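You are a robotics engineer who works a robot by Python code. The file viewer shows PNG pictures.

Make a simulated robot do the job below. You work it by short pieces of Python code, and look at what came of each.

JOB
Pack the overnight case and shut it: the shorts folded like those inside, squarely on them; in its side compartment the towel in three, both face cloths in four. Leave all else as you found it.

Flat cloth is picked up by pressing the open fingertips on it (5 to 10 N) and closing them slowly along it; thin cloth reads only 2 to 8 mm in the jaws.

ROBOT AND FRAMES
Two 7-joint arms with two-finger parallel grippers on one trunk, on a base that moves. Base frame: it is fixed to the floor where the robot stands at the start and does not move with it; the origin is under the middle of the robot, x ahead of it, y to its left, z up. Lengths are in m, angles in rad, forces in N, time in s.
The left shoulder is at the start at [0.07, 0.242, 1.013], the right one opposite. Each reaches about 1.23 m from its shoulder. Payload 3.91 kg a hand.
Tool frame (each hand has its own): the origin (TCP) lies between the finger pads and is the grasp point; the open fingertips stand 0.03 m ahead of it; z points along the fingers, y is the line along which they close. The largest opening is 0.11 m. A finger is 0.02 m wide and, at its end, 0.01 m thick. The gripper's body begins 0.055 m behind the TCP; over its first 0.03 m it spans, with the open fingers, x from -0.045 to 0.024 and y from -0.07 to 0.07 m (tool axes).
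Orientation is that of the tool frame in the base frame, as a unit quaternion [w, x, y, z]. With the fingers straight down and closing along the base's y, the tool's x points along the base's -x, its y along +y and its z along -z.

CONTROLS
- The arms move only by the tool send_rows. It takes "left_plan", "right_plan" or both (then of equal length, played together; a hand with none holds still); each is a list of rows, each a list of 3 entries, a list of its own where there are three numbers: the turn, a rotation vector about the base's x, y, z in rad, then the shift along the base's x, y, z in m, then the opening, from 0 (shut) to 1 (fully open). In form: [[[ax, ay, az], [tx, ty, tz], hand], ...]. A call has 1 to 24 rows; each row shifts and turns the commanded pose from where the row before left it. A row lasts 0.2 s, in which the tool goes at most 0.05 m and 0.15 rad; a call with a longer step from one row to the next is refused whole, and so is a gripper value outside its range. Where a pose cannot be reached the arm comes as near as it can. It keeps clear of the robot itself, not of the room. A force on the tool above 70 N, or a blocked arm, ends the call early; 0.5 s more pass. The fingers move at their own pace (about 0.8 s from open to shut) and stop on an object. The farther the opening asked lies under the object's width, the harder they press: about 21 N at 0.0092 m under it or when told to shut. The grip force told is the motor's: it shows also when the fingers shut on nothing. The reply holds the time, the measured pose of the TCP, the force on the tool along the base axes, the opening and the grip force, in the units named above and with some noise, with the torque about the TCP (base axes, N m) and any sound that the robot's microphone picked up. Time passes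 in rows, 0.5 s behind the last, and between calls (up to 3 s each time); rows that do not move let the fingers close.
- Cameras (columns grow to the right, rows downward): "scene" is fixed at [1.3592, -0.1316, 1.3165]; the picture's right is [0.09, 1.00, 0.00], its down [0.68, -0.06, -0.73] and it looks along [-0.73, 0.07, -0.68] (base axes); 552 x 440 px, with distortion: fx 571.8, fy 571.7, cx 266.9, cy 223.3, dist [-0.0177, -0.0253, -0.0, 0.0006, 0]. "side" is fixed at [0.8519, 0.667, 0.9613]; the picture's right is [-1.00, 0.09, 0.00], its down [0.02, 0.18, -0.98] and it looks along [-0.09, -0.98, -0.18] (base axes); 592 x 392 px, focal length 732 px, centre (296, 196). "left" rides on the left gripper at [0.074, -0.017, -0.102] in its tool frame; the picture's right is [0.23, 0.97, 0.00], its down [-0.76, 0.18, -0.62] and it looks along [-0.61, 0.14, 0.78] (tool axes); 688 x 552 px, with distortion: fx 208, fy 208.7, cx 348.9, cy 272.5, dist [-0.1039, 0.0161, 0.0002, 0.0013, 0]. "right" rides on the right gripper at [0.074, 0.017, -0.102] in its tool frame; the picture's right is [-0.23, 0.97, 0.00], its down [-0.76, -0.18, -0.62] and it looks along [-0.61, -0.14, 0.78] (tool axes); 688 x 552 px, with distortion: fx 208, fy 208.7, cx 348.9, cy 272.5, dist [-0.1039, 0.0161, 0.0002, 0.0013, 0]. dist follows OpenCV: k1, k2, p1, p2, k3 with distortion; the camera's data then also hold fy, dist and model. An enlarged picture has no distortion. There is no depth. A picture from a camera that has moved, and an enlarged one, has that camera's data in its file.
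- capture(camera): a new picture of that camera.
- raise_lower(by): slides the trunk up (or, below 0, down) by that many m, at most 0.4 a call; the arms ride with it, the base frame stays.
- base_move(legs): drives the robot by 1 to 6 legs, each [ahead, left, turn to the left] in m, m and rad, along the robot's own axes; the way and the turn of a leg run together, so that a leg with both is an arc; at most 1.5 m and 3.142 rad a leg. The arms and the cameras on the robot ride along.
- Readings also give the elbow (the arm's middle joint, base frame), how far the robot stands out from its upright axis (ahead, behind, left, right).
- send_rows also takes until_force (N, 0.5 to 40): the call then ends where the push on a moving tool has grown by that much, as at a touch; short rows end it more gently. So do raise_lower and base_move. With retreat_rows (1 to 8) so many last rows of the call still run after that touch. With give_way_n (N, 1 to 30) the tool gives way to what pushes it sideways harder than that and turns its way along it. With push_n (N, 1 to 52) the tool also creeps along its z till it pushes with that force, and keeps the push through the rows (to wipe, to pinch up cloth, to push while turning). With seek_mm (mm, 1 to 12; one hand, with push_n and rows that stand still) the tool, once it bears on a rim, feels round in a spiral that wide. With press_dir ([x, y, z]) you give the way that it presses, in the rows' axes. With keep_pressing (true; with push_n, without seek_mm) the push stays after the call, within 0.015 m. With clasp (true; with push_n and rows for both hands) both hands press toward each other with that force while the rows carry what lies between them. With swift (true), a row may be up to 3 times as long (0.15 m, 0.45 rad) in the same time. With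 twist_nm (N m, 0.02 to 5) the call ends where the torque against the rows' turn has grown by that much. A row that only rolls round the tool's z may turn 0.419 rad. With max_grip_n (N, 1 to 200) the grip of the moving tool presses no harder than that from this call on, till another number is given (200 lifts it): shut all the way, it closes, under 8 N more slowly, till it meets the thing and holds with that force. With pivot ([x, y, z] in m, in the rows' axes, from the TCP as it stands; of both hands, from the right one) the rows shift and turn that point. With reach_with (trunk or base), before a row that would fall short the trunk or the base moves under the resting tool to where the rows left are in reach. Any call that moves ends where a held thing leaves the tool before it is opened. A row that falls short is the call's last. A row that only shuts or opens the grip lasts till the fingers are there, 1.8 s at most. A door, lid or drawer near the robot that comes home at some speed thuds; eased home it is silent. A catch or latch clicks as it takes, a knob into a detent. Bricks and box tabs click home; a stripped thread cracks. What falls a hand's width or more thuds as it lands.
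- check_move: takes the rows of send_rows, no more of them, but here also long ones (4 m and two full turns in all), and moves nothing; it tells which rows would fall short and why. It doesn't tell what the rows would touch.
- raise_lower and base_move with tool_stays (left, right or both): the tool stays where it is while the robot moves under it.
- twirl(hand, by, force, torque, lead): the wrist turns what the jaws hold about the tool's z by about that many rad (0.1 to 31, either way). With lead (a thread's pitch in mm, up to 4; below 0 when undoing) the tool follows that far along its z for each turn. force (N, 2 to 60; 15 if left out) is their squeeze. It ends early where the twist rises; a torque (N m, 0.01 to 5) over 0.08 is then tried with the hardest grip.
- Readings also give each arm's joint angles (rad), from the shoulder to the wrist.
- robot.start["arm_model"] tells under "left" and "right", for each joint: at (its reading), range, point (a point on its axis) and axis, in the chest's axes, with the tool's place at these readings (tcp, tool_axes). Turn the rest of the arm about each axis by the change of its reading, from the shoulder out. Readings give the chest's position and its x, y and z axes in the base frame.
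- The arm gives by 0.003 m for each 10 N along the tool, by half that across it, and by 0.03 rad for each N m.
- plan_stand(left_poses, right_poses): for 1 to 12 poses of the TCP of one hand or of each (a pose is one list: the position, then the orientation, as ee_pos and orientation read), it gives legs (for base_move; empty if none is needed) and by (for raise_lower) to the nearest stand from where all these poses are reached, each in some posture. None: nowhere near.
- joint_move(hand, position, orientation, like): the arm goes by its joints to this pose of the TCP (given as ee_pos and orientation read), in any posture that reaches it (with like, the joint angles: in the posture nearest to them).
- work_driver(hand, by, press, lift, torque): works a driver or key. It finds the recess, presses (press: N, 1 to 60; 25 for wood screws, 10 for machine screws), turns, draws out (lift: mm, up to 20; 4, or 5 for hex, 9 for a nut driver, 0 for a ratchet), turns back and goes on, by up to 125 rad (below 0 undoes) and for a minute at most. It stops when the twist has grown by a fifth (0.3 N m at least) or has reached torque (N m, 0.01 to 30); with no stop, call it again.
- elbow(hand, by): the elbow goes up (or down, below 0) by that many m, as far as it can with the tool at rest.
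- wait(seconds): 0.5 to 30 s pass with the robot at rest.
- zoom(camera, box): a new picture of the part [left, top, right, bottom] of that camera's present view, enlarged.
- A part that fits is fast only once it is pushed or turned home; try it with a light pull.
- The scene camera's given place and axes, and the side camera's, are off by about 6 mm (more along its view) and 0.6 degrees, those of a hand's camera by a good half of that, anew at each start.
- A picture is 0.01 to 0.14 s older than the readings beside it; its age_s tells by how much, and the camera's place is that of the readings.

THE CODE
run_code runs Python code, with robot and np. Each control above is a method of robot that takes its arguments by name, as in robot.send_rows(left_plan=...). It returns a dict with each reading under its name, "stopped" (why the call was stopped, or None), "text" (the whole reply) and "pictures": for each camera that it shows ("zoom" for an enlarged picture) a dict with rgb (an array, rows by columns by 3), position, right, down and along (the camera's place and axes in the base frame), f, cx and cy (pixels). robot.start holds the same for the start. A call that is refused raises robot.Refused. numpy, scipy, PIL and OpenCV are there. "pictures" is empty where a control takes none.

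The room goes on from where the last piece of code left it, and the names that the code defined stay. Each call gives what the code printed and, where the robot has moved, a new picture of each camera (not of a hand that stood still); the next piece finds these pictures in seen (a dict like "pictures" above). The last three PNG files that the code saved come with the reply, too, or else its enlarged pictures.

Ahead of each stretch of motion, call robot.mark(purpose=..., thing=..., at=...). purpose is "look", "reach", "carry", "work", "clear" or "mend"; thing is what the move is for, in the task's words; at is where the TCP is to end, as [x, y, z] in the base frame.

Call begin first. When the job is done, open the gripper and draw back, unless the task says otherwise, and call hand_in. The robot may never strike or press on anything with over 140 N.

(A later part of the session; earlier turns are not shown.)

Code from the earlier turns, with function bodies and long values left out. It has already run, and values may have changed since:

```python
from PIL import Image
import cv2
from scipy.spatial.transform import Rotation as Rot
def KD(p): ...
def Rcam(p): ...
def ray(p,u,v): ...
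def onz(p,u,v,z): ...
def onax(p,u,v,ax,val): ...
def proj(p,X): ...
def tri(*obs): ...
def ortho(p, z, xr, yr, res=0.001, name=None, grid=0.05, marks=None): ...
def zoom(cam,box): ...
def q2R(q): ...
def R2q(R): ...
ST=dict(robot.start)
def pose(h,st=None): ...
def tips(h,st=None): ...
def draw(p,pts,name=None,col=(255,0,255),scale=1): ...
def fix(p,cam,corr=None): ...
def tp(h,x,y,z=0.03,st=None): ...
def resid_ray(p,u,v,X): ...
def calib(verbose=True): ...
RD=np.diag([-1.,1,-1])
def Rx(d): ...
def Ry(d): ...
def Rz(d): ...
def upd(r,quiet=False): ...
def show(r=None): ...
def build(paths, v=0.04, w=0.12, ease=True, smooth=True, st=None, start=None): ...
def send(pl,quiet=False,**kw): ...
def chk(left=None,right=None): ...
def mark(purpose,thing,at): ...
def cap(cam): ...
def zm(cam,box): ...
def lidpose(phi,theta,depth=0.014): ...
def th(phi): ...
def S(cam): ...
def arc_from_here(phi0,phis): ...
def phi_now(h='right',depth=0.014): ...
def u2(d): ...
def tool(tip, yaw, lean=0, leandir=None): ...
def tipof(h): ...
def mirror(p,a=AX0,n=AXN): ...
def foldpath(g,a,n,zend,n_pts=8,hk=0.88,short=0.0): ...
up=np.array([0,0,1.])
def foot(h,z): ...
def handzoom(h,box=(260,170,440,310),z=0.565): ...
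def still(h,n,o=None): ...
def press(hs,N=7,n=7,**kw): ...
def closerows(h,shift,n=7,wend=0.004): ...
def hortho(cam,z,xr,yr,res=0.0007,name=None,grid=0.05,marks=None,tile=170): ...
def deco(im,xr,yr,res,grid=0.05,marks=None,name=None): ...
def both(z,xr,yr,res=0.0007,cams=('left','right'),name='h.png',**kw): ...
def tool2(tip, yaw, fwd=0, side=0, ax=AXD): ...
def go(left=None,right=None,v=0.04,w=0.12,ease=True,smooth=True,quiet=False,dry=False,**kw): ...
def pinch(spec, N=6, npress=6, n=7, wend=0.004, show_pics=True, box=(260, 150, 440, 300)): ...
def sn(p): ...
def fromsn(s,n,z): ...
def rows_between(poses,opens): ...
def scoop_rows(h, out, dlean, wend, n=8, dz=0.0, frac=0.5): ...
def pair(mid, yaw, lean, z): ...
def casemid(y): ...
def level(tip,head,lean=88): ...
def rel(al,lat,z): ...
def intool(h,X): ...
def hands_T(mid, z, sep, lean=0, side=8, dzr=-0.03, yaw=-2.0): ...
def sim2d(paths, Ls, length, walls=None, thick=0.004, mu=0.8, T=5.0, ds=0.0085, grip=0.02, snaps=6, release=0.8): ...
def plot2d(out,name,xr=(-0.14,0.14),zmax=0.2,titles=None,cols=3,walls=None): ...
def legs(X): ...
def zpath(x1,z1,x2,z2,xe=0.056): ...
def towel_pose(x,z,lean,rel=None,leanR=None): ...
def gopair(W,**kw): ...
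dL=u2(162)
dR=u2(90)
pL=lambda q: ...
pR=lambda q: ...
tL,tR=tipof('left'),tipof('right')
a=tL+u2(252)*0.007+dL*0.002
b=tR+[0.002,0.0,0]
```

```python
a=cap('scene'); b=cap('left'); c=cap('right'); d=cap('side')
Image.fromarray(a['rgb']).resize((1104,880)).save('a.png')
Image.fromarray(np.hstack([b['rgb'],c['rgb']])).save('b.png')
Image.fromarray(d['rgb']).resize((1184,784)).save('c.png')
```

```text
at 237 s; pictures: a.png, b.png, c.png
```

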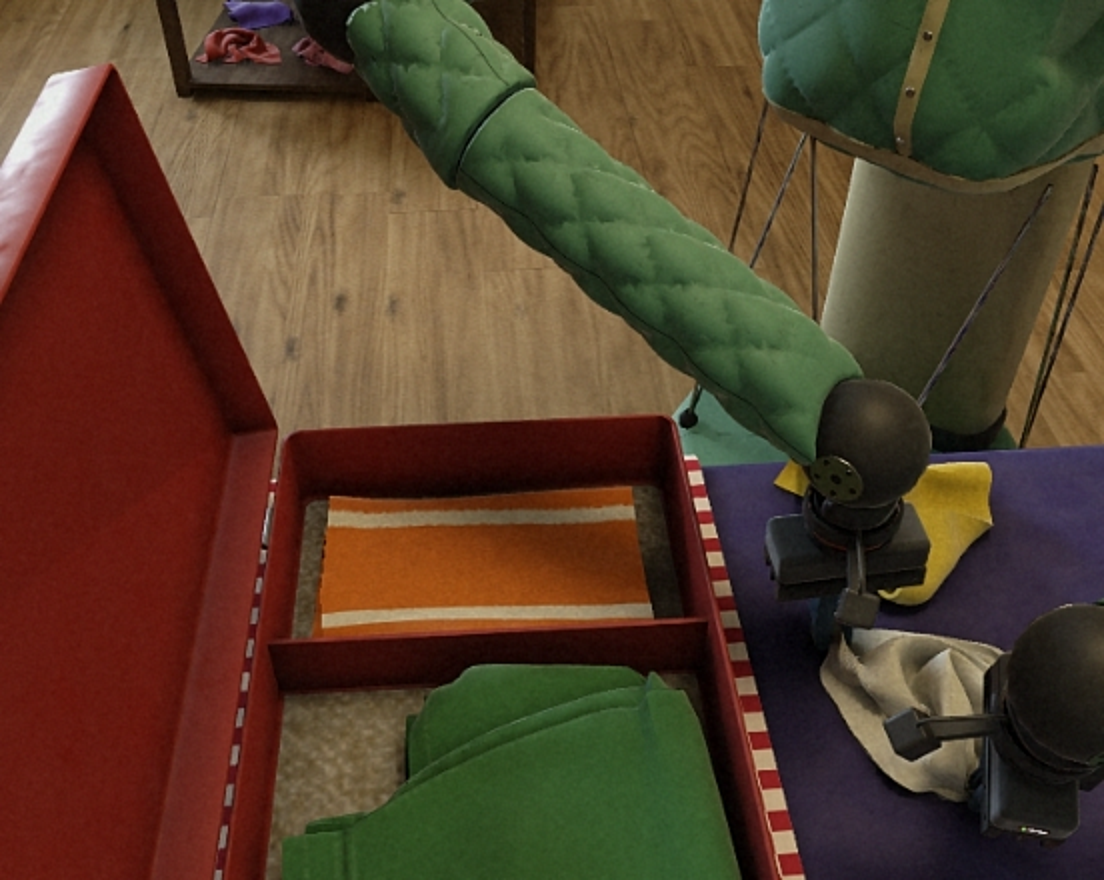

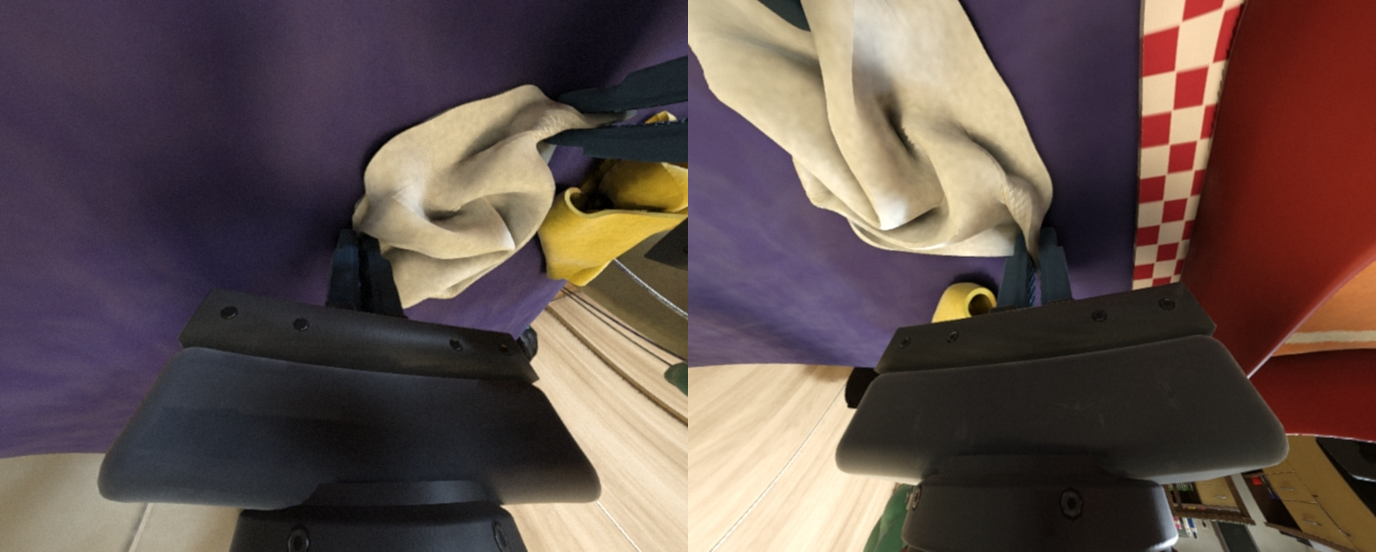

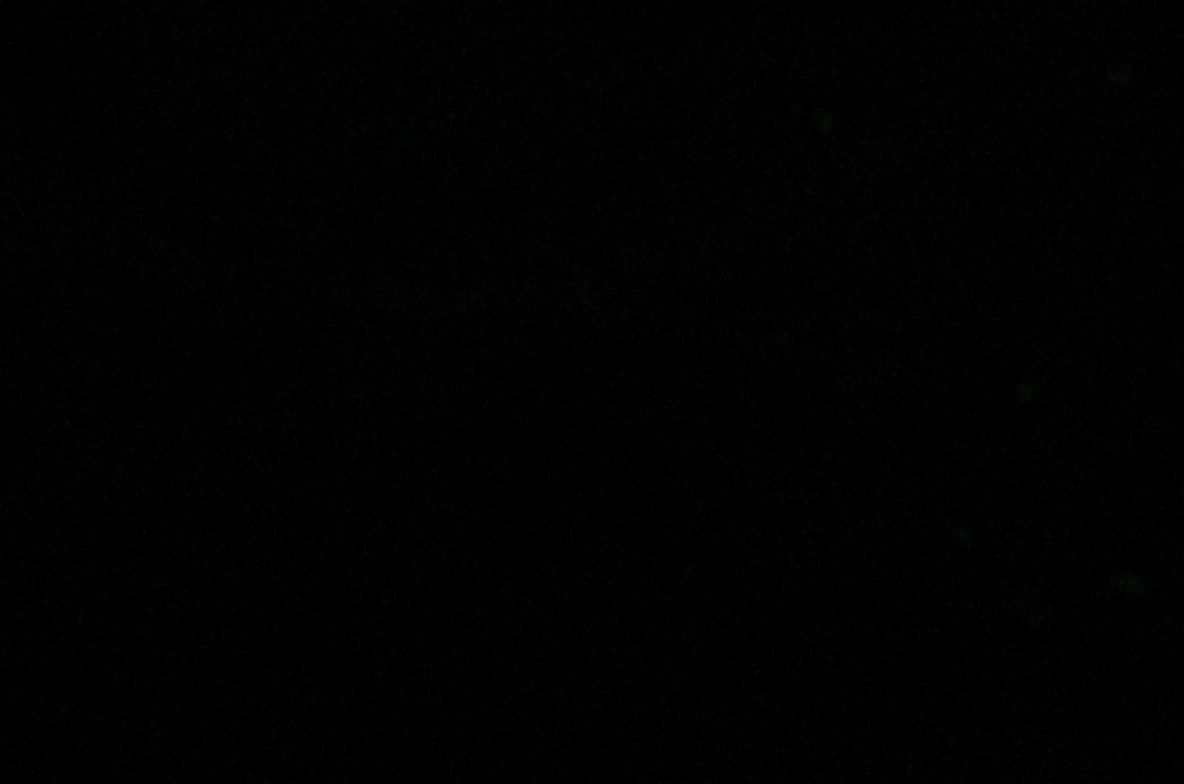

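```python
HL=30
def pairpose(c,z,sep,head=HL,lean=8,fw=0,fdir=None):
    # both hands on a line of that heading; lean apart; fw: lean toward fdir
    a=u2(head); c=np.array([c[0],c[1],z]); out=[]
    for s,yaw in((1,head),(-1,head-180)):
        tip=c+a*s*sep/2
        R=Rot.from_rotvec(np.cross(up,a*s)*np.radians(lean)).as_matrix()@Rz(yaw)@RD
        if fw: R=Rot.from_rotvec(np.cross(up,u2(fdir))*np.radians(fw)).as_matrix()@R
        out.append((tip-R[:,2]*0.03,R,0.0))
    return out
pl,Rl=pose('left'); pr,Rr=pose('right')
W=[((pl+up*0.05,Rl,0.0),(pr+up*0.05,Rr,0.0)), pairpose((0.905,0.25),0.835,0.20)]
gopair(W,dry=True)
mark('carry','white face cloth',W[-1][0][0])
r=gopair(W,v=0.03)
print(ST['left_elbow'],ST['right_elbow'])
```

```text
rows 9 CHECK: every row is in reach
t=239.4 stopped=None
 left: p=[0.9948, 0.3017, 0.8637] F=[0.2, -0.3, -0.2] w=0.0034 g=20.7
 right: p=[0.8149, 0.1985, 0.864] F=[0.5, -0.3, -0.3] w=0.0053 g=21.0
  > left joints allow a turn about the tool's z of: [1.745, -4.014]
  > right joints allow a turn about the tool's z of: [2.967, -3.316]
[0.924, 0.81, 1.031] [0.448, -0.176, 1.132]
at 239 s; pictures: scene, right, left, side
```

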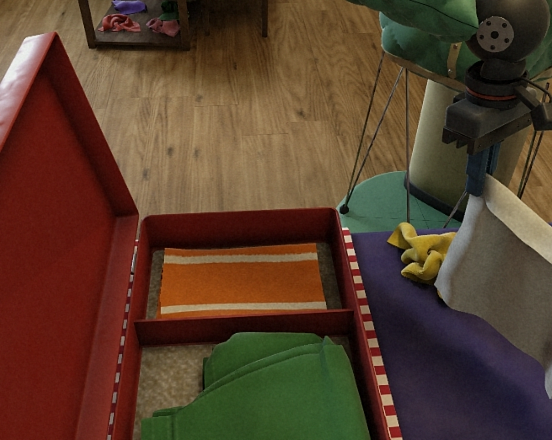

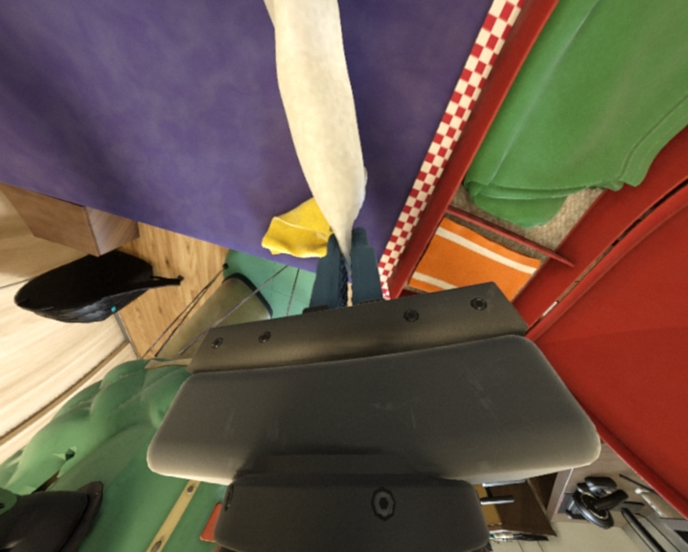

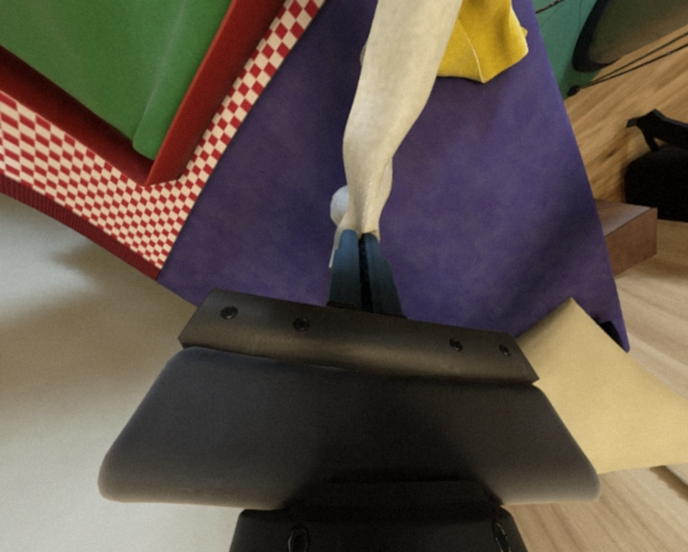

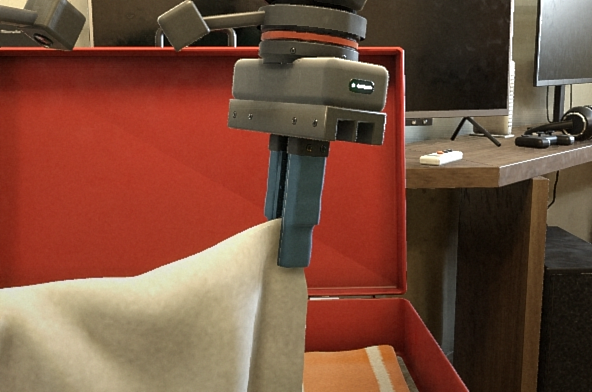

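```python
Z1=zm('scene',[400,150,552,330]); Z2=zm('scene',[420,250,552,440]); Z3=zm('side',[0,150,360,392])
Image.fromarray(np.hstack([cv2.resize(Z1['rgb'],(int(Z1['rgb'].shape[1]*700/Z1['rgb'].shape[0]),700)),cv2.resize(Z2['rgb'],(int(Z2['rgb'].shape[1]*700/Z2['rgb'].shape[0]),700))])).save('a.png')
Image.fromarray(Z3['rgb']).save('b.png')
Zl=zm('left',[270,100,450,290]); Zr=zm('right',[270,100,450,290])
Image.fromarray(np.hstack([Zl['rgb'],Zr['rgb']])).save('c.png')
print(Z1['rgb'].shape,Z2['rgb'].shape,Z3['rgb'].shape)
sc=S('scene')
def onplane(p,u,v,pt,n):
    o,d=ray(p,u,v); return o+d*((np.array(pt)-o)@n)/(d@n)
n=u2(120); c=np.array([0.905,0.25,0.835])
for uv in [(436,287),(446,304),(551,398),(468,195),(487,176),(551,226)]:
    X=onplane(sc,*uv,c,n); print(uv,X.round(3),'along',round((X-c)@u2(30),3))
sd=S('side')
for uv in [(280,218),(135,276),(0,290),(305,270),(305,390),(250,390)]:
    X=onplane(sd,*uv,c,n); print(uv,X.round(3),'along',round((X-c)@u2(30),3))
```

```text
(443, 552, 3) (443, 552, 3) (392, 592, 3)
(436, 287) [0.804 0.192 0.626] along -0.116
(446, 304) [0.826 0.205 0.609] along -0.091
(551, 398) [0.994 0.302 0.6  ] along 0.103
(468, 195) [0.809 0.195 0.819] along -0.111
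(487, 176) [0.824 0.203 0.863] along -0.094
(551, 226) [0.909 0.252 0.851] along 0.004
(280, 218) [0.822 0.202 0.866] along -0.096
(135, 276) [0.91  0.253 0.844] along 0.006
(0, 290) [0.974 0.29  0.849] along 0.08
(305, 270) [0.805 0.192 0.827] along -0.116
(305, 390) [0.804 0.192 0.74 ] along -0.116
(250, 390) [0.843 0.214 0.752] along -0.071
at 244 s; pictures: a.png, b.png, c.png
```

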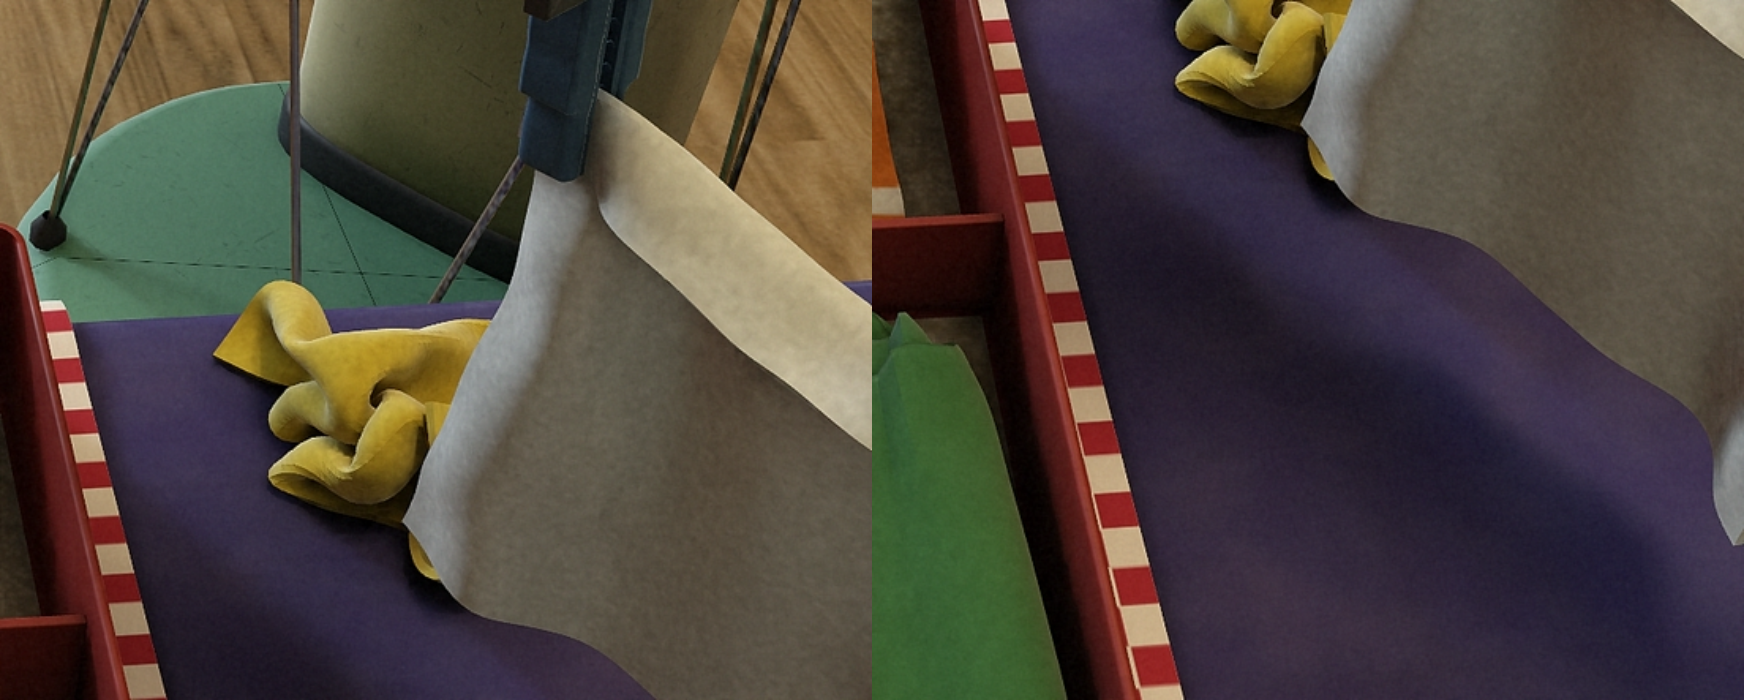

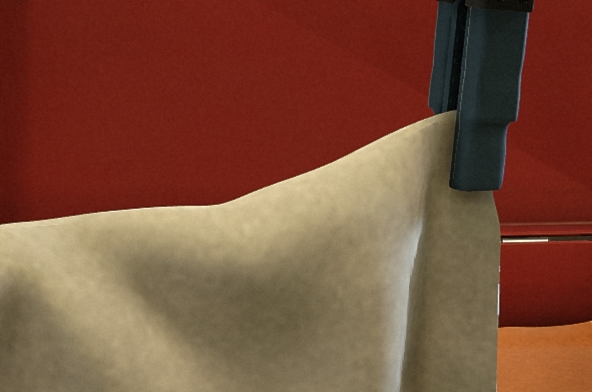

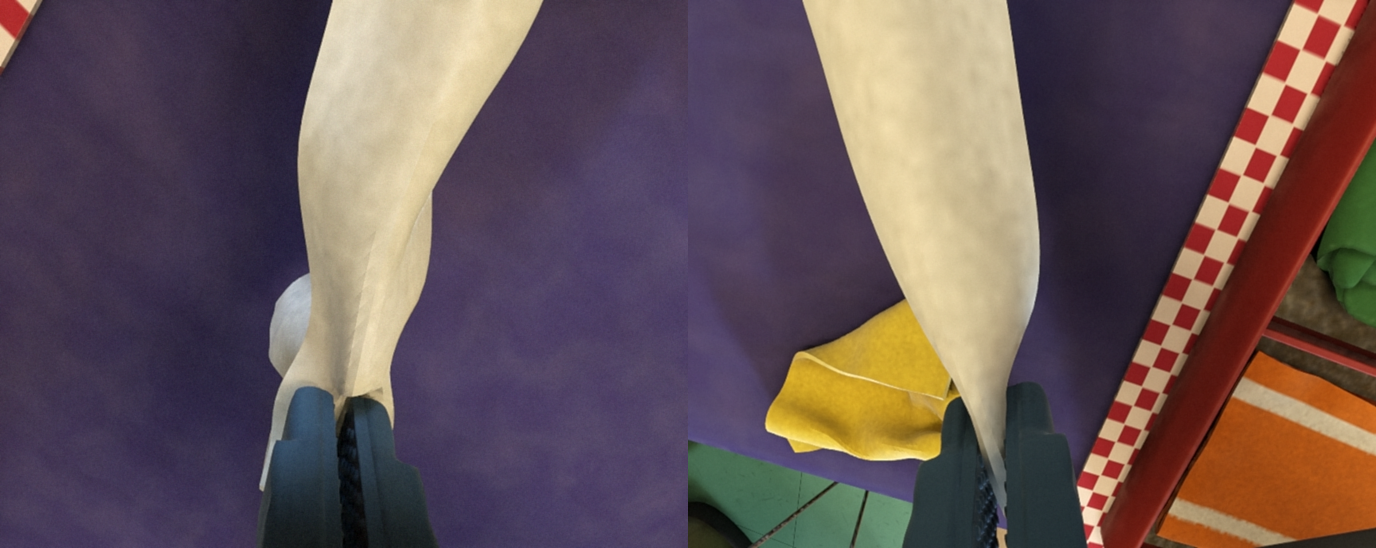

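```python
k=443/700
print('bottom edge')
for uv in [(433,122),(465,180),(498,215),(560,228),(610,248),(680,305),(750,365),(808,398),(838,450),(843,500),(865,545)]:
    X=onplane(Z2,uv[0]*k,uv[1]*k,c,n); print(uv,X.round(3),'along',round((X-c)@u2(30),3))
print('flap edge / apex')
for uv in [(600,205),(650,262),(740,345),(870,450),(600,90),(700,165),(870,305),(570,180)]:
    X=onplane(Z1,uv[0]*k,uv[1]*k,c,n); X2=onplane(Z1,uv[0]*k,uv[1]*k,c-n*0.012,n); print(uv,X.round(3),X2.round(3),'along',round((X-c)@u2(30),3))
L=cap('left'); Rr_=cap('right')
# cross-section of the top roll seen by the hand cameras at z=0.845
for nm,P,pts in(('L',L,[(345,150),(394,150),(376,0),(461,0),(332,205)]),('R',Rr_,[(308,180),(363,180),(278,80),(352,80),(265,0),(337,0)])):
    for uv in pts:
        X=onz(P,*uv,0.842); print(nm,uv,'along',round((X-c)@u2(30),3),'n',round((X-c)@n,3))
print(tipof('left'),tipof('right'))
```

```text
bottom edge
(433, 122) [0.803 0.191 0.633] along -0.117
(465, 180) [0.823 0.203 0.617] along -0.095
(498, 215) [0.84  0.212 0.613] along -0.075
(560, 228) [0.863 0.226 0.633] along -0.048
(610, 248) [0.882 0.237 0.643] along -0.026
(680, 305) [0.912 0.254 0.643] along 0.008
(750, 365) [0.94  0.27  0.642] along 0.04
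(808, 398) [0.96  0.282 0.648] along 0.064
(838, 450) [0.975 0.291 0.636] along 0.081
(843, 500) [0.984 0.296 0.615] along 0.091
(865, 545) [0.996 0.303 0.603] along 0.106
flap edge / apex
(600, 205) [0.834 0.209 0.826] [0.845 0.202 0.836] along -0.082
(650, 262) [0.854 0.22  0.817] [0.865 0.213 0.828] along -0.059
(740, 345) [0.887 0.239 0.809] [0.897 0.232 0.82 ] along -0.021
(870, 450) [0.93  0.264 0.804] [0.939 0.256 0.815] along 0.029
(600, 90) [0.822 0.202 0.866] [0.834 0.195 0.876] along -0.096
(700, 165) [0.857 0.222 0.862] [0.868 0.215 0.872] along -0.055
(870, 305) [0.914 0.255 0.852] [0.923 0.247 0.862] along 0.01
(570, 180) [0.822 0.202 0.828] [0.834 0.195 0.838] along -0.096
L (345, 150) along 0.043 n -0.022
L (394, 150) along 0.036 n 0.004
L (376, 0) along -0.023 n -0.023
L (461, 0) along -0.033 n 0.015
L (332, 205) along 0.075 n -0.023
R (308, 180) along -0.051 n 0.013
R (363, 180) along -0.059 n -0.019
R (278, 80) along 0.002 n 0.013
R (352, 80) along -0.009 n -0.024
R (265, 0) along 0.033 n 0.008
R (337, 0) along 0.024 n -0.024
[0.9913 0.2996 0.834 ] [0.8184 0.2005 0.8343]
at 244 s; pictures: none, as the robot has not moved
```

```python
import time
def dense(P,n=12):
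    P=np.array(P,float); out=[P[0]]
    for a,b in zip(P[:-1],P[1:]):
        for i in range(1,n+1): out.append(a+(b-a)*i/n)
    return np.array(out)
off=-0.06
P1=[(off-0.02,0.225,0),(off+0.005,0.205,0),(off+0.035,0.182,0),(off+0.112,0.113,0),(off+0.112,0.098,-5),(off+0.09,0.068,-20),(off+0.065,0.04,-35),(off+0.047,0.02,-42)]
P2=[(off-0.02,0.225,0),(off+0.005,0.205,0),(off+0.035,0.182,0),(off+0.122,0.103,0),(off+0.118,0.088,-5),(off+0.09,0.062,-20),(off+0.065,0.04,-35),(off+0.047,0.02,-42)]
t=time.time()
out=sim2d([P1,P1,P2,P2],[0.011,0.016,0.011,0.016],0.24,T=3.0,grip=0.03,snaps=8,release=0.6)
print(time.time()-t)
for b in range(4): print(legs(out[-1][b]),legs(out[-2][b]))
plot2d(out,'a.png',zmax=0.24,cols=2,titles=['P1 .011','P1 .016','P2 .011','P2 .016'])
```

```text
1.8405182361602783
[-0.08, 0.056, -0.044] [-0.08, 0.057, -0.03]
[-0.082, 0.053, -0.043] [-0.082, 0.053, -0.03]
[-0.082, 0.055, -0.044] [-0.082, 0.055, -0.03]
[-0.079, 0.055, -0.043] [-0.079, 0.055, -0.03]
at 244 s; pictures: a.png
```

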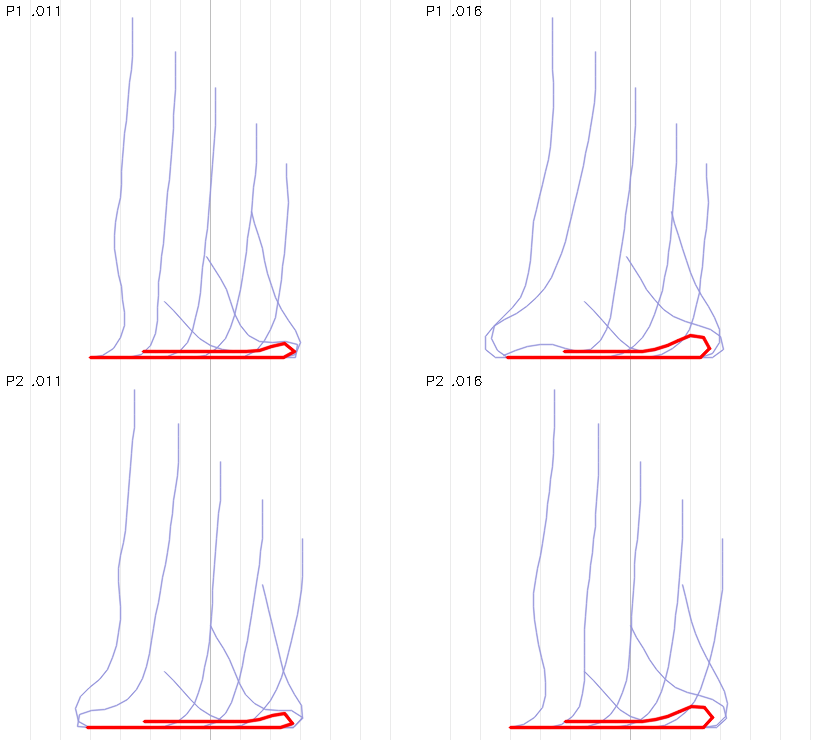

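```python
F0=np.array([0.96,0.372,0]); dd=u2(-60); BED=0.5605
def PP(s,z,fw=0,sep=0.212,lean=8): 
    return pairpose(F0+dd*s,BED+z,sep,lean=lean,fw=fw,fdir=120)
A=[PP(-0.04,0.238)]
B=[PP(-0.01,0.214),PP(0.025,0.195),PP(0.05,0.175),PP(0.112,0.113)]
C=[PP(0.11,0.098,5),PP(0.09,0.068,20),PP(0.065,0.04,35),PP(0.047,0.02,42)]
chk(left=[w[0] for w in A+B+C],right=[w[1] for w in A+B+C])
mark('work','fold the white face cloth in half',B[-1][0][0])
r=gopair(A,v=0.025)
if not r['stopped']: r=gopair(B,v=0.018)
both(0.563,(0.8,1.15),(0.15,0.52),res=0.0006,name='h.png')
```

```text
every row is in reach
t=246.2 stopped=None
 left: p=[1.035, 0.462, 0.8287] F=[-2.1, -1.6, 0.0] w=0.0034 g=20.7
 right: p=[0.845, 0.3526, 0.8278] F=[2.4, 1.6, -0.2] w=0.0053 g=20.8
  > left joints allow a turn about the tool's z of: [1.571, -4.363]
  > right joints allow a turn about the tool's z of: [2.443, -3.491]
t=249.5 stopped=None
 left: p=[1.1115, 0.3306, 0.7024] F=[-2.4, -1.6, 0.2] w=0.0034 g=21.4
 right: p=[0.9206, 0.2211, 0.7031] F=[3.1, 1.7, -0.3] w=0.0053 g=21.2
  > left joints allow a turn about the tool's z of: [1.571, -4.363]
  > right joints allow a turn about the tool's z of: [2.793, -3.142]
at 250 s; pictures: scene, right, left, side, h.png
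```

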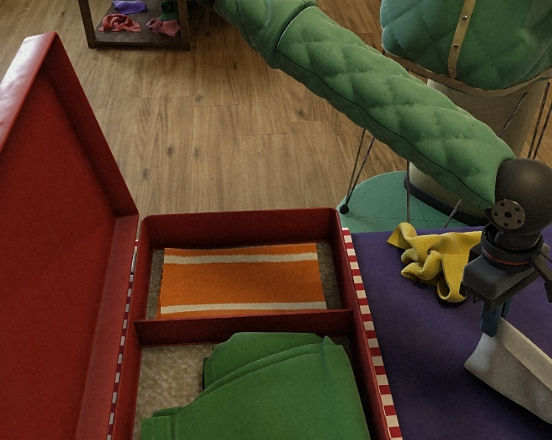

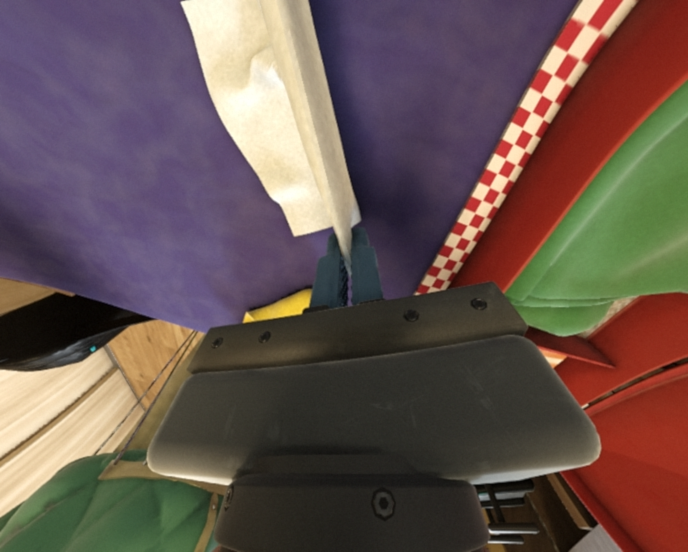

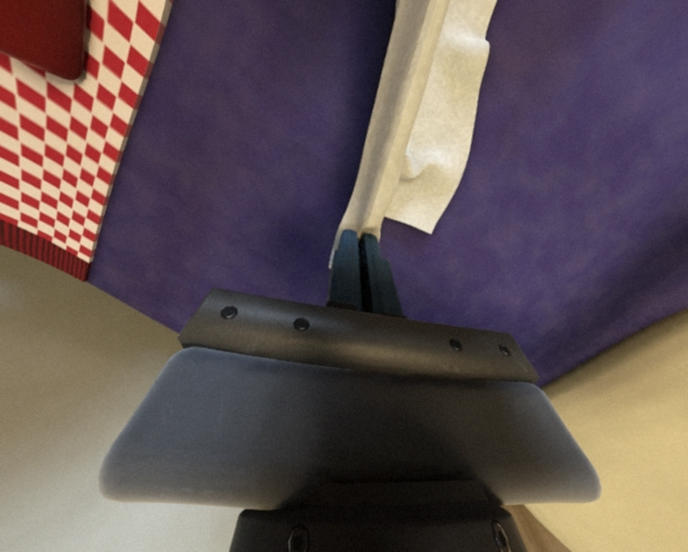

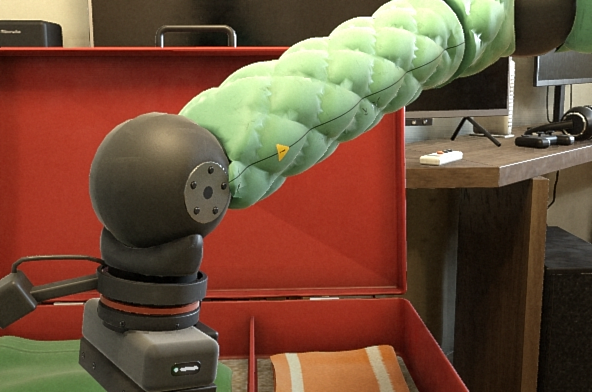

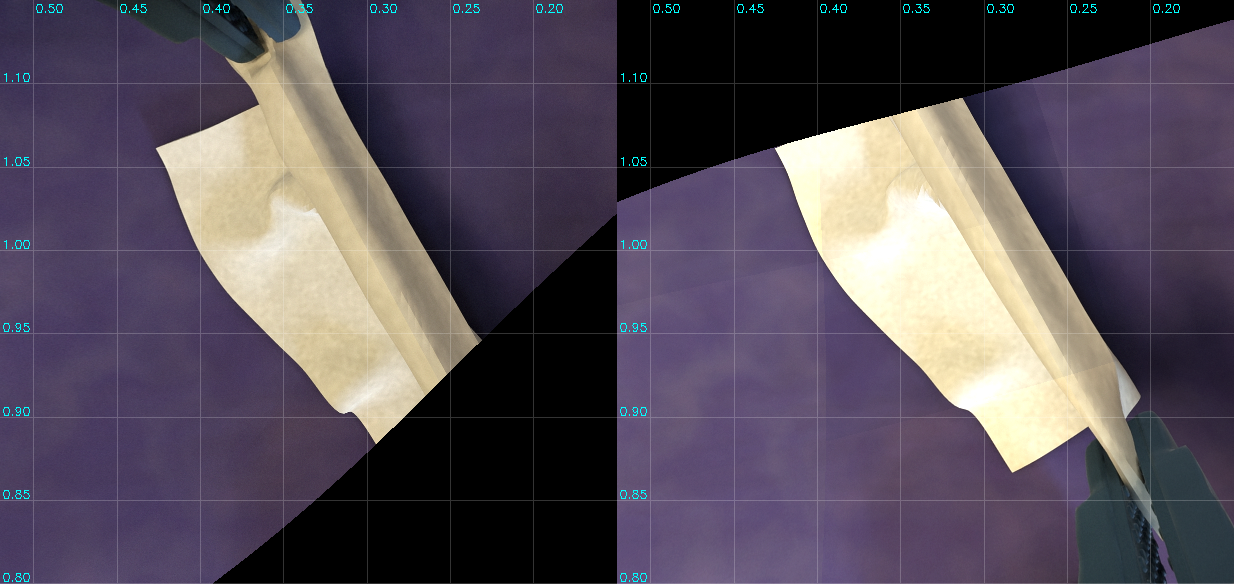

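```python
def pair2(tl,tr,fw=0,lean=8,o=0.0,sep=None,side=1):
    tl=np.array(tl,float); tr=np.array(tr,float); d=tl-tr; head=np.degrees(np.arctan2(d[1],d[0])); a=u2(head); out=[]
    if sep:
        m=(tl+tr)/2; e=d/np.linalg.norm(d); tl=m+e*sep/2; tr=m-e*sep/2
    for s,yaw,tip in((1,head,tl),(-1,head-180,tr)):
        R=Rot.from_rotvec(np.cross(up,a*s)*np.radians(lean)).as_matrix()@Rz(yaw)@RD
        if fw: R=Rot.from_rotvec(np.cross(up,u2(head+90*side))*np.radians(fw)).as_matrix()@R
        out.append((tip-R[:,2]*0.03,R,o))
    return out
aa=u2(30)
def SA(s,al,z): return F0+dd*s+aa*al+up*(BED+z)
C=[pair2(SA(0.114,0.105,0.10),SA(0.134,-0.105,0.093),3,sep=0.21),
   pair2(SA(0.092,0.103,0.068),SA(0.122,-0.105,0.062),18,sep=0.209),
   pair2(SA(0.066,0.10,0.04),SA(0.102,-0.107,0.038),32,sep=0.209),
   pair2((1.0644,0.384,BED+0.021),(0.909,0.2425,BED+0.021),40,sep=0.209)]
mark('work','fold the white face cloth in half',C[-1][0][0])
r=gopair(C,v=0.018,w=0.09)
both(0.565,(0.8,1.15),(0.15,0.52),res=0.0006,name='h.png')
```

```text
t=252.4 stopped=None
 left: p=[1.0543, 0.4007, 0.6043] F=[-1.4, -1.0, 0.9] w=0.003 g=21.0
 right: p=[0.8923, 0.2527, 0.6039] F=[1.7, 0.6, -0.7] w=0.0051 g=21.0
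  > left joints allow a turn about the tool's z of: [2.269, -4.014]
  > right joints allow a turn about the tool's z of: [2.967, -0.873]
at 252 s; pictures: scene, right, left, side, h.png
```

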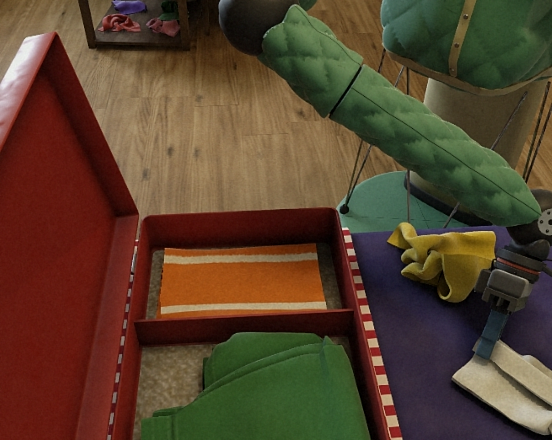

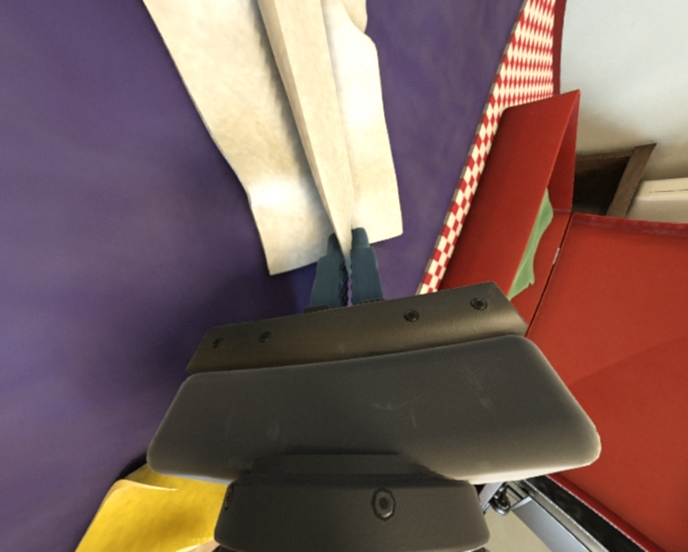

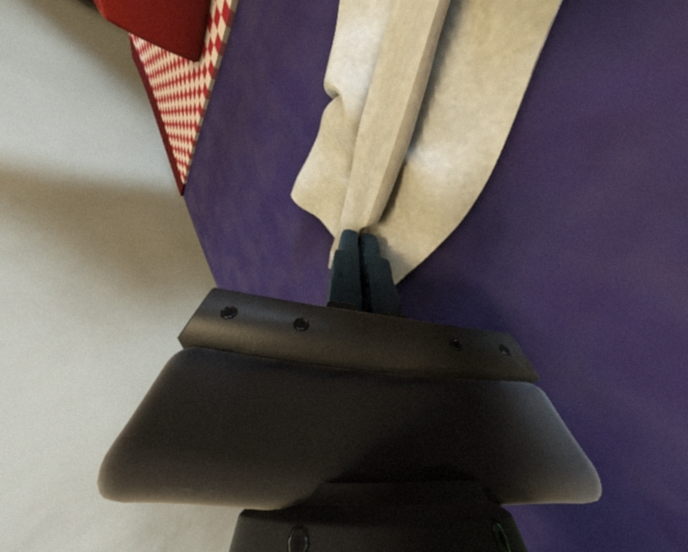

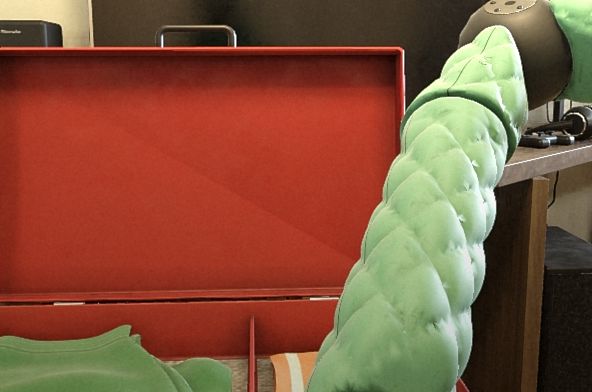

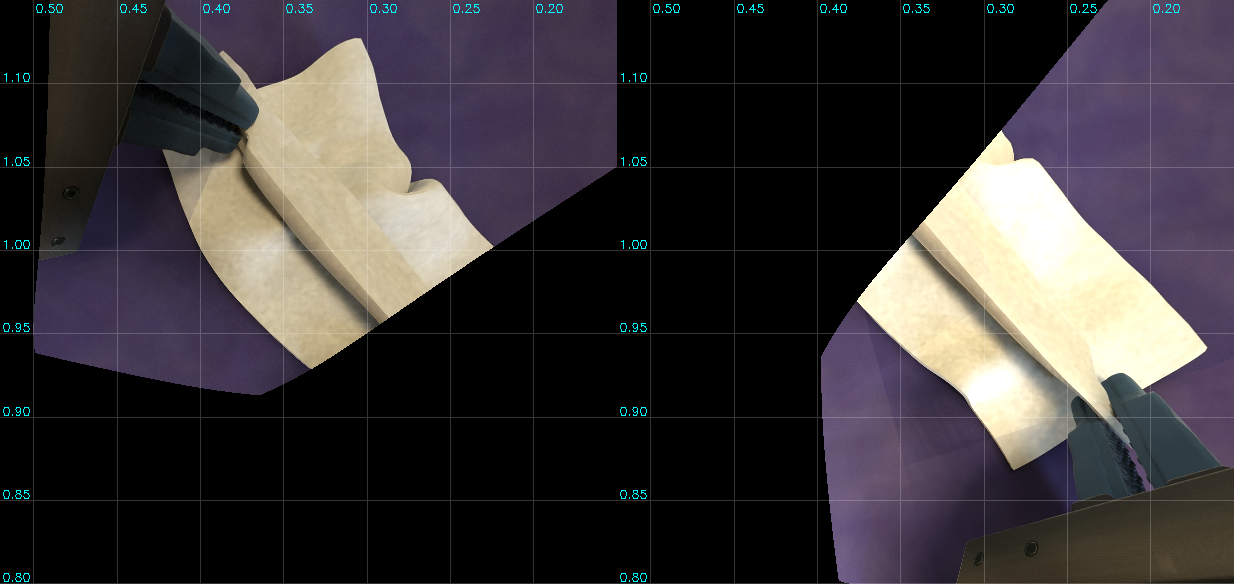

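```python
Z1=zm('scene',[440,310,552,440]); Zr=zm('right',[250,160,430,304]); Zl=zm('left',[270,140,450,284])
Image.fromarray(cv2.resize(Z1['rgb'],None,fx=2,fy=2,interpolation=cv2.INTER_CUBIC)).save('a.png')
Image.fromarray(np.hstack([Zl['rgb'],Zr['rgb']])).save('b.png')
sc=cap('scene'); R_=cap('right')
print(tri((sc,452,379),(R_,402,233)))
```

```text
(array([0.9377, 0.1834, 0.578 ]), [0.001, 0.001])
at 252 s; pictures: a.png, b.png
```

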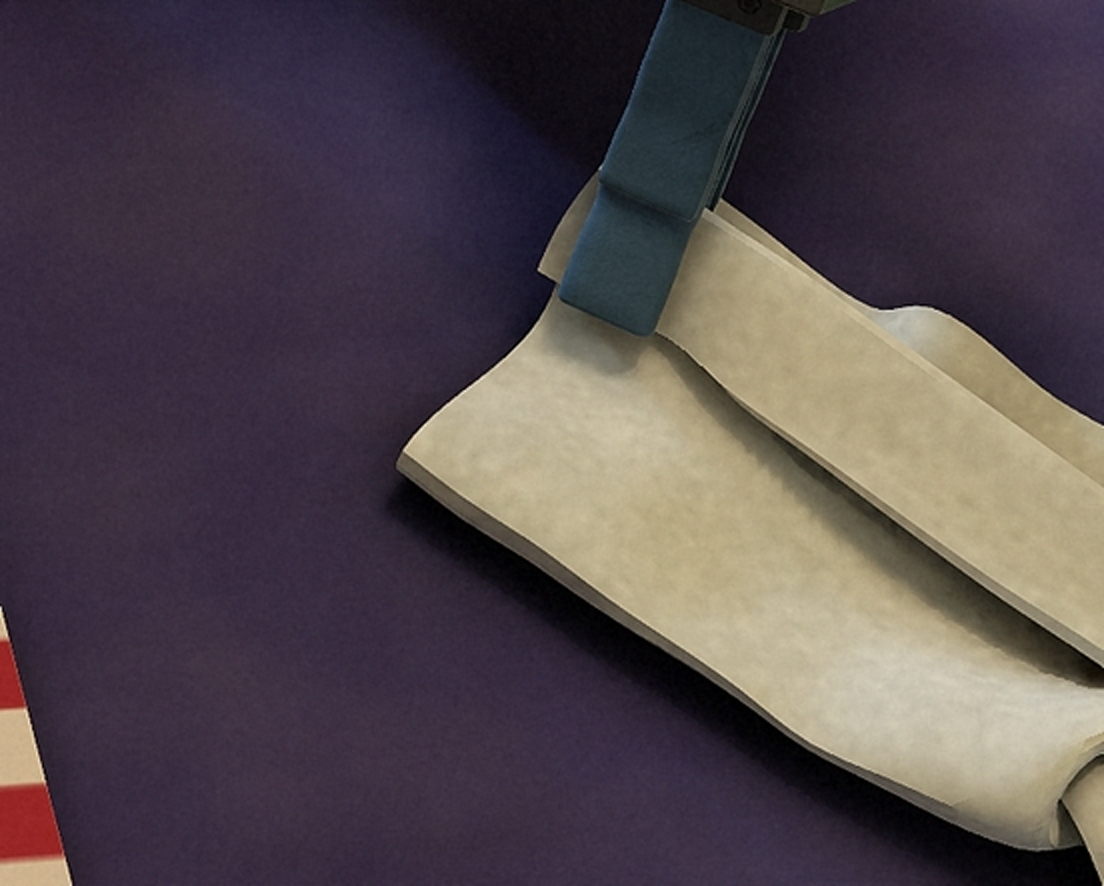

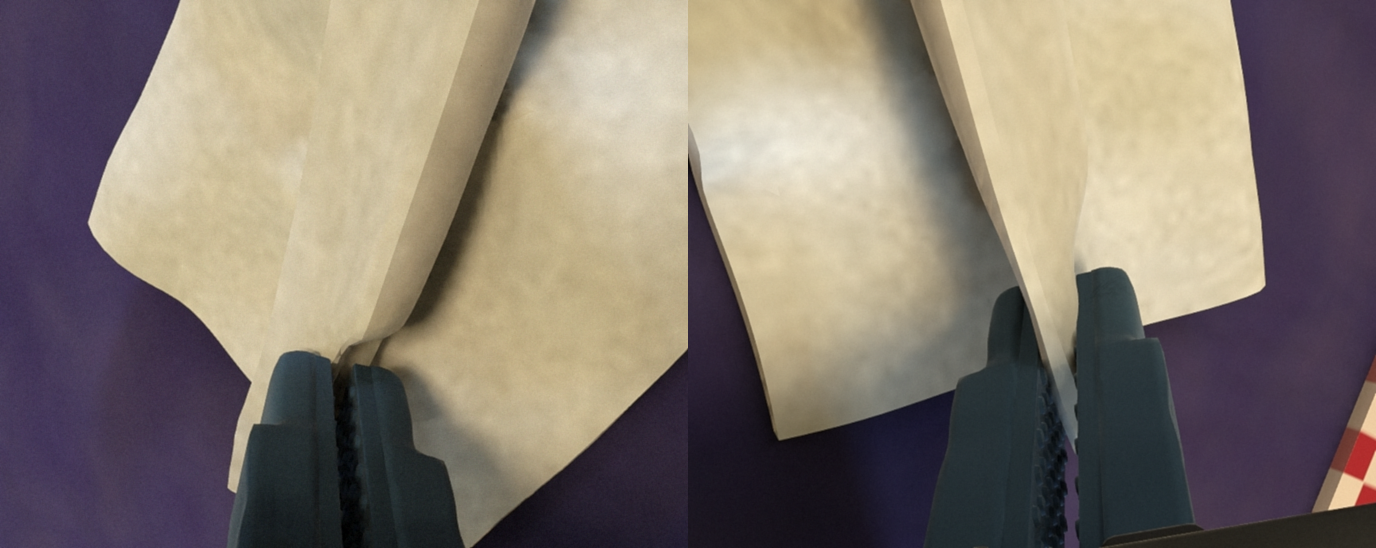

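```python
pl,Rl=pose('left'); pr,Rr=pose('right')
def upside(R):
    y=R[:,1]; return y if y[2]>0 else -y
mark('clear','white face cloth',pr-Rr[:,2]*0.07)
pln={}
for h,(p,R) in(('left',(pl,Rl)),('right',(pr,Rr))):
    u=upside(R)
    pln[h+'_plan']=[[[0,0,0],list(map(float,u*0.003)),0.12],[[0,0,0],list(map(float,u*0.004)),0.24],[[0,0,0],list(map(float,u*0.003)),0.3],[[0,0,0],[0,0,0],0.3]]
r=send(pln,quiet=True)
pl,Rl=pose('left'); pr,Rr=pose('right')
L=[(pl-Rl[:,2]*0.05,Rl,0.3),(*tool((1.01,0.46,0.72),40,20,120),0.3)]
Rw=[(pr-Rr[:,2]*0.05,Rr,0.3),(*tool((0.885,0.25,0.70),-190,10,150),0.5)]
r=go(left=L,right=Rw,v=0.022)
both(0.567,(0.8,1.18),(0.12,0.5),res=0.0006,name='h.png')
```

```text
t=256.6 stopped=None
 left: p=[1.0046, 0.4685, 0.748] F=[0.4, -0.1, -0.1] w=0.0331 g=0.1
 right: p=[0.8805, 0.2535, 0.7297] F=[0.1, -0.1, 0.3] w=0.0542 g=0.1
  > left joints allow a turn about the tool's z of: [1.745, -4.189]
  > right joints allow a turn about the tool's z of: [2.094, -4.189]
at 257 s; pictures: scene, right, left, side, h.png
```

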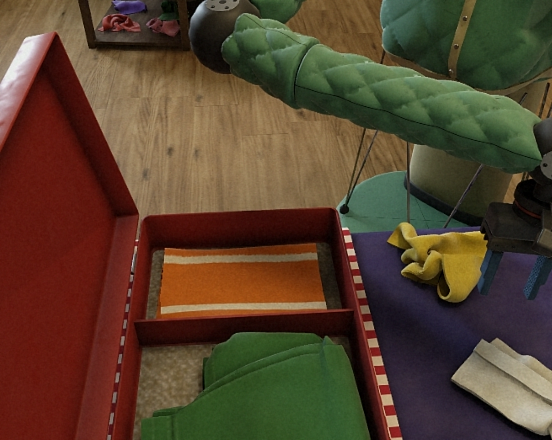

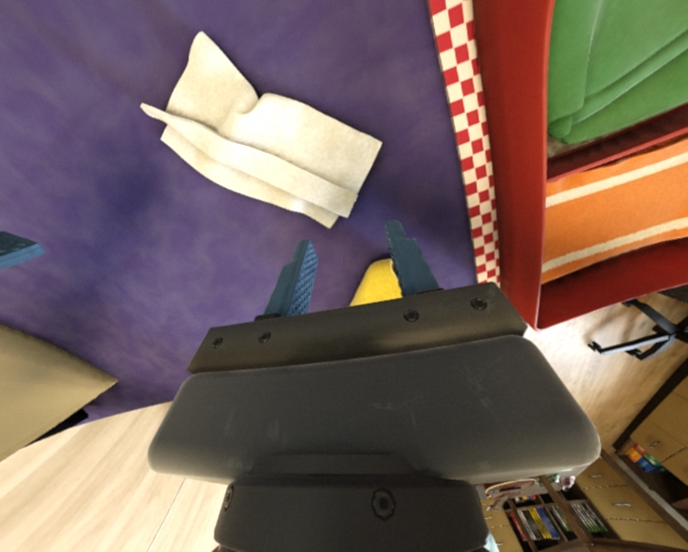

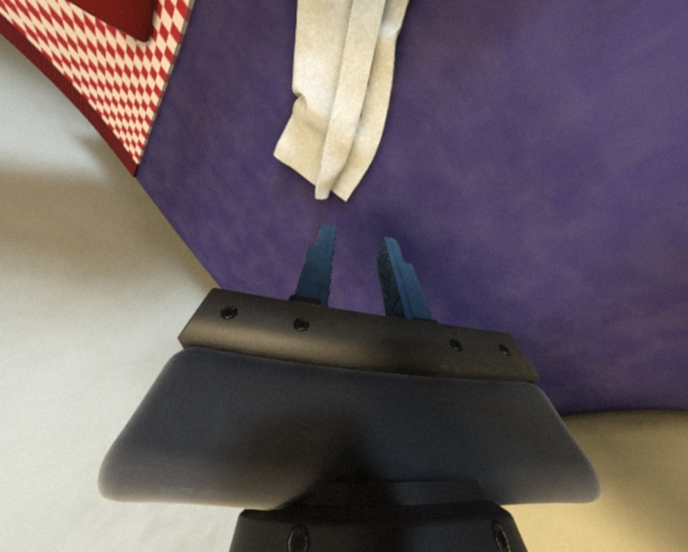

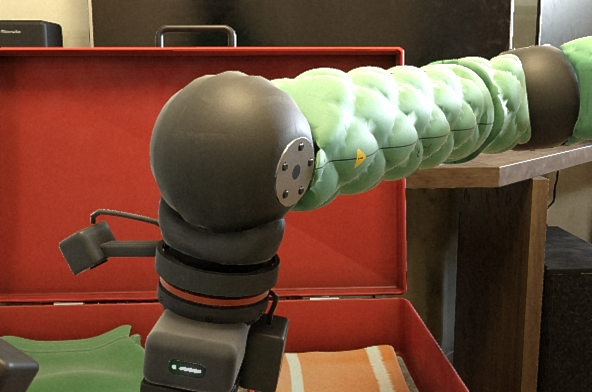

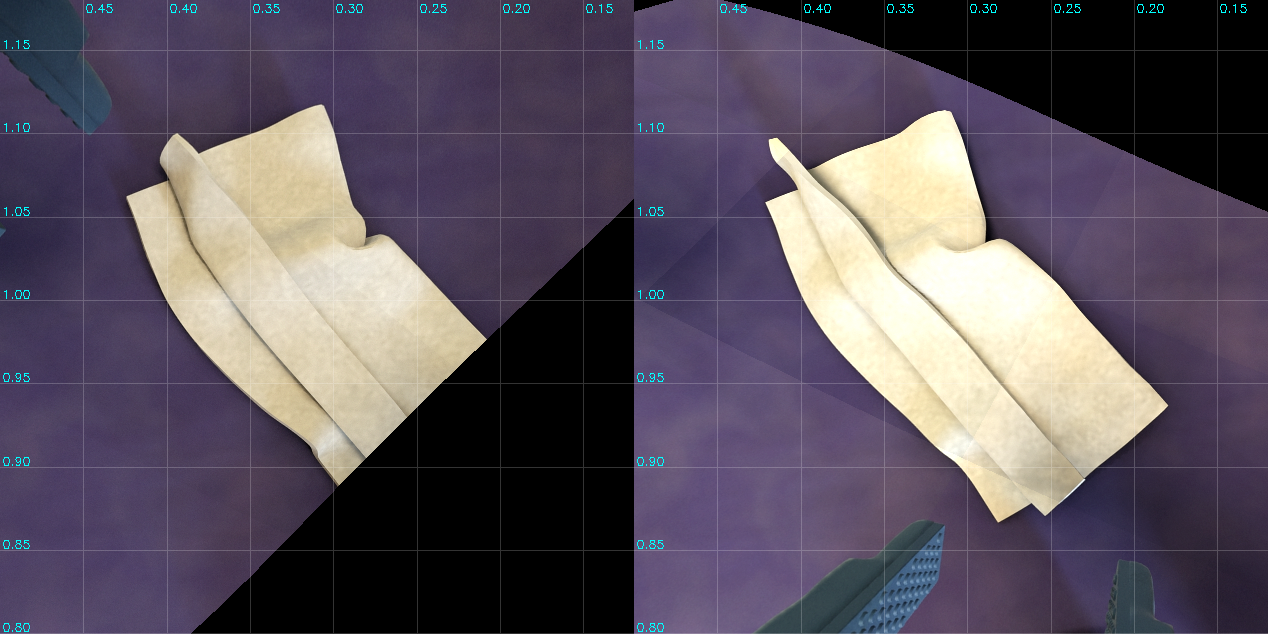

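```python
Zl=zm('left',[255,70,425,210]); Zr=zm('right',[125,20,295,180]); Zr2=zm('right',[250,110,410,240])
Image.fromarray(np.hstack([Zl['rgb'],Zr['rgb']])).save('a.png')
Image.fromarray(Zr2['rgb']).save('b.png')
print(Zl['rgb'].shape)
```

```text
(548, 688, 3)
at 257 s; pictures: a.png, b.png
```

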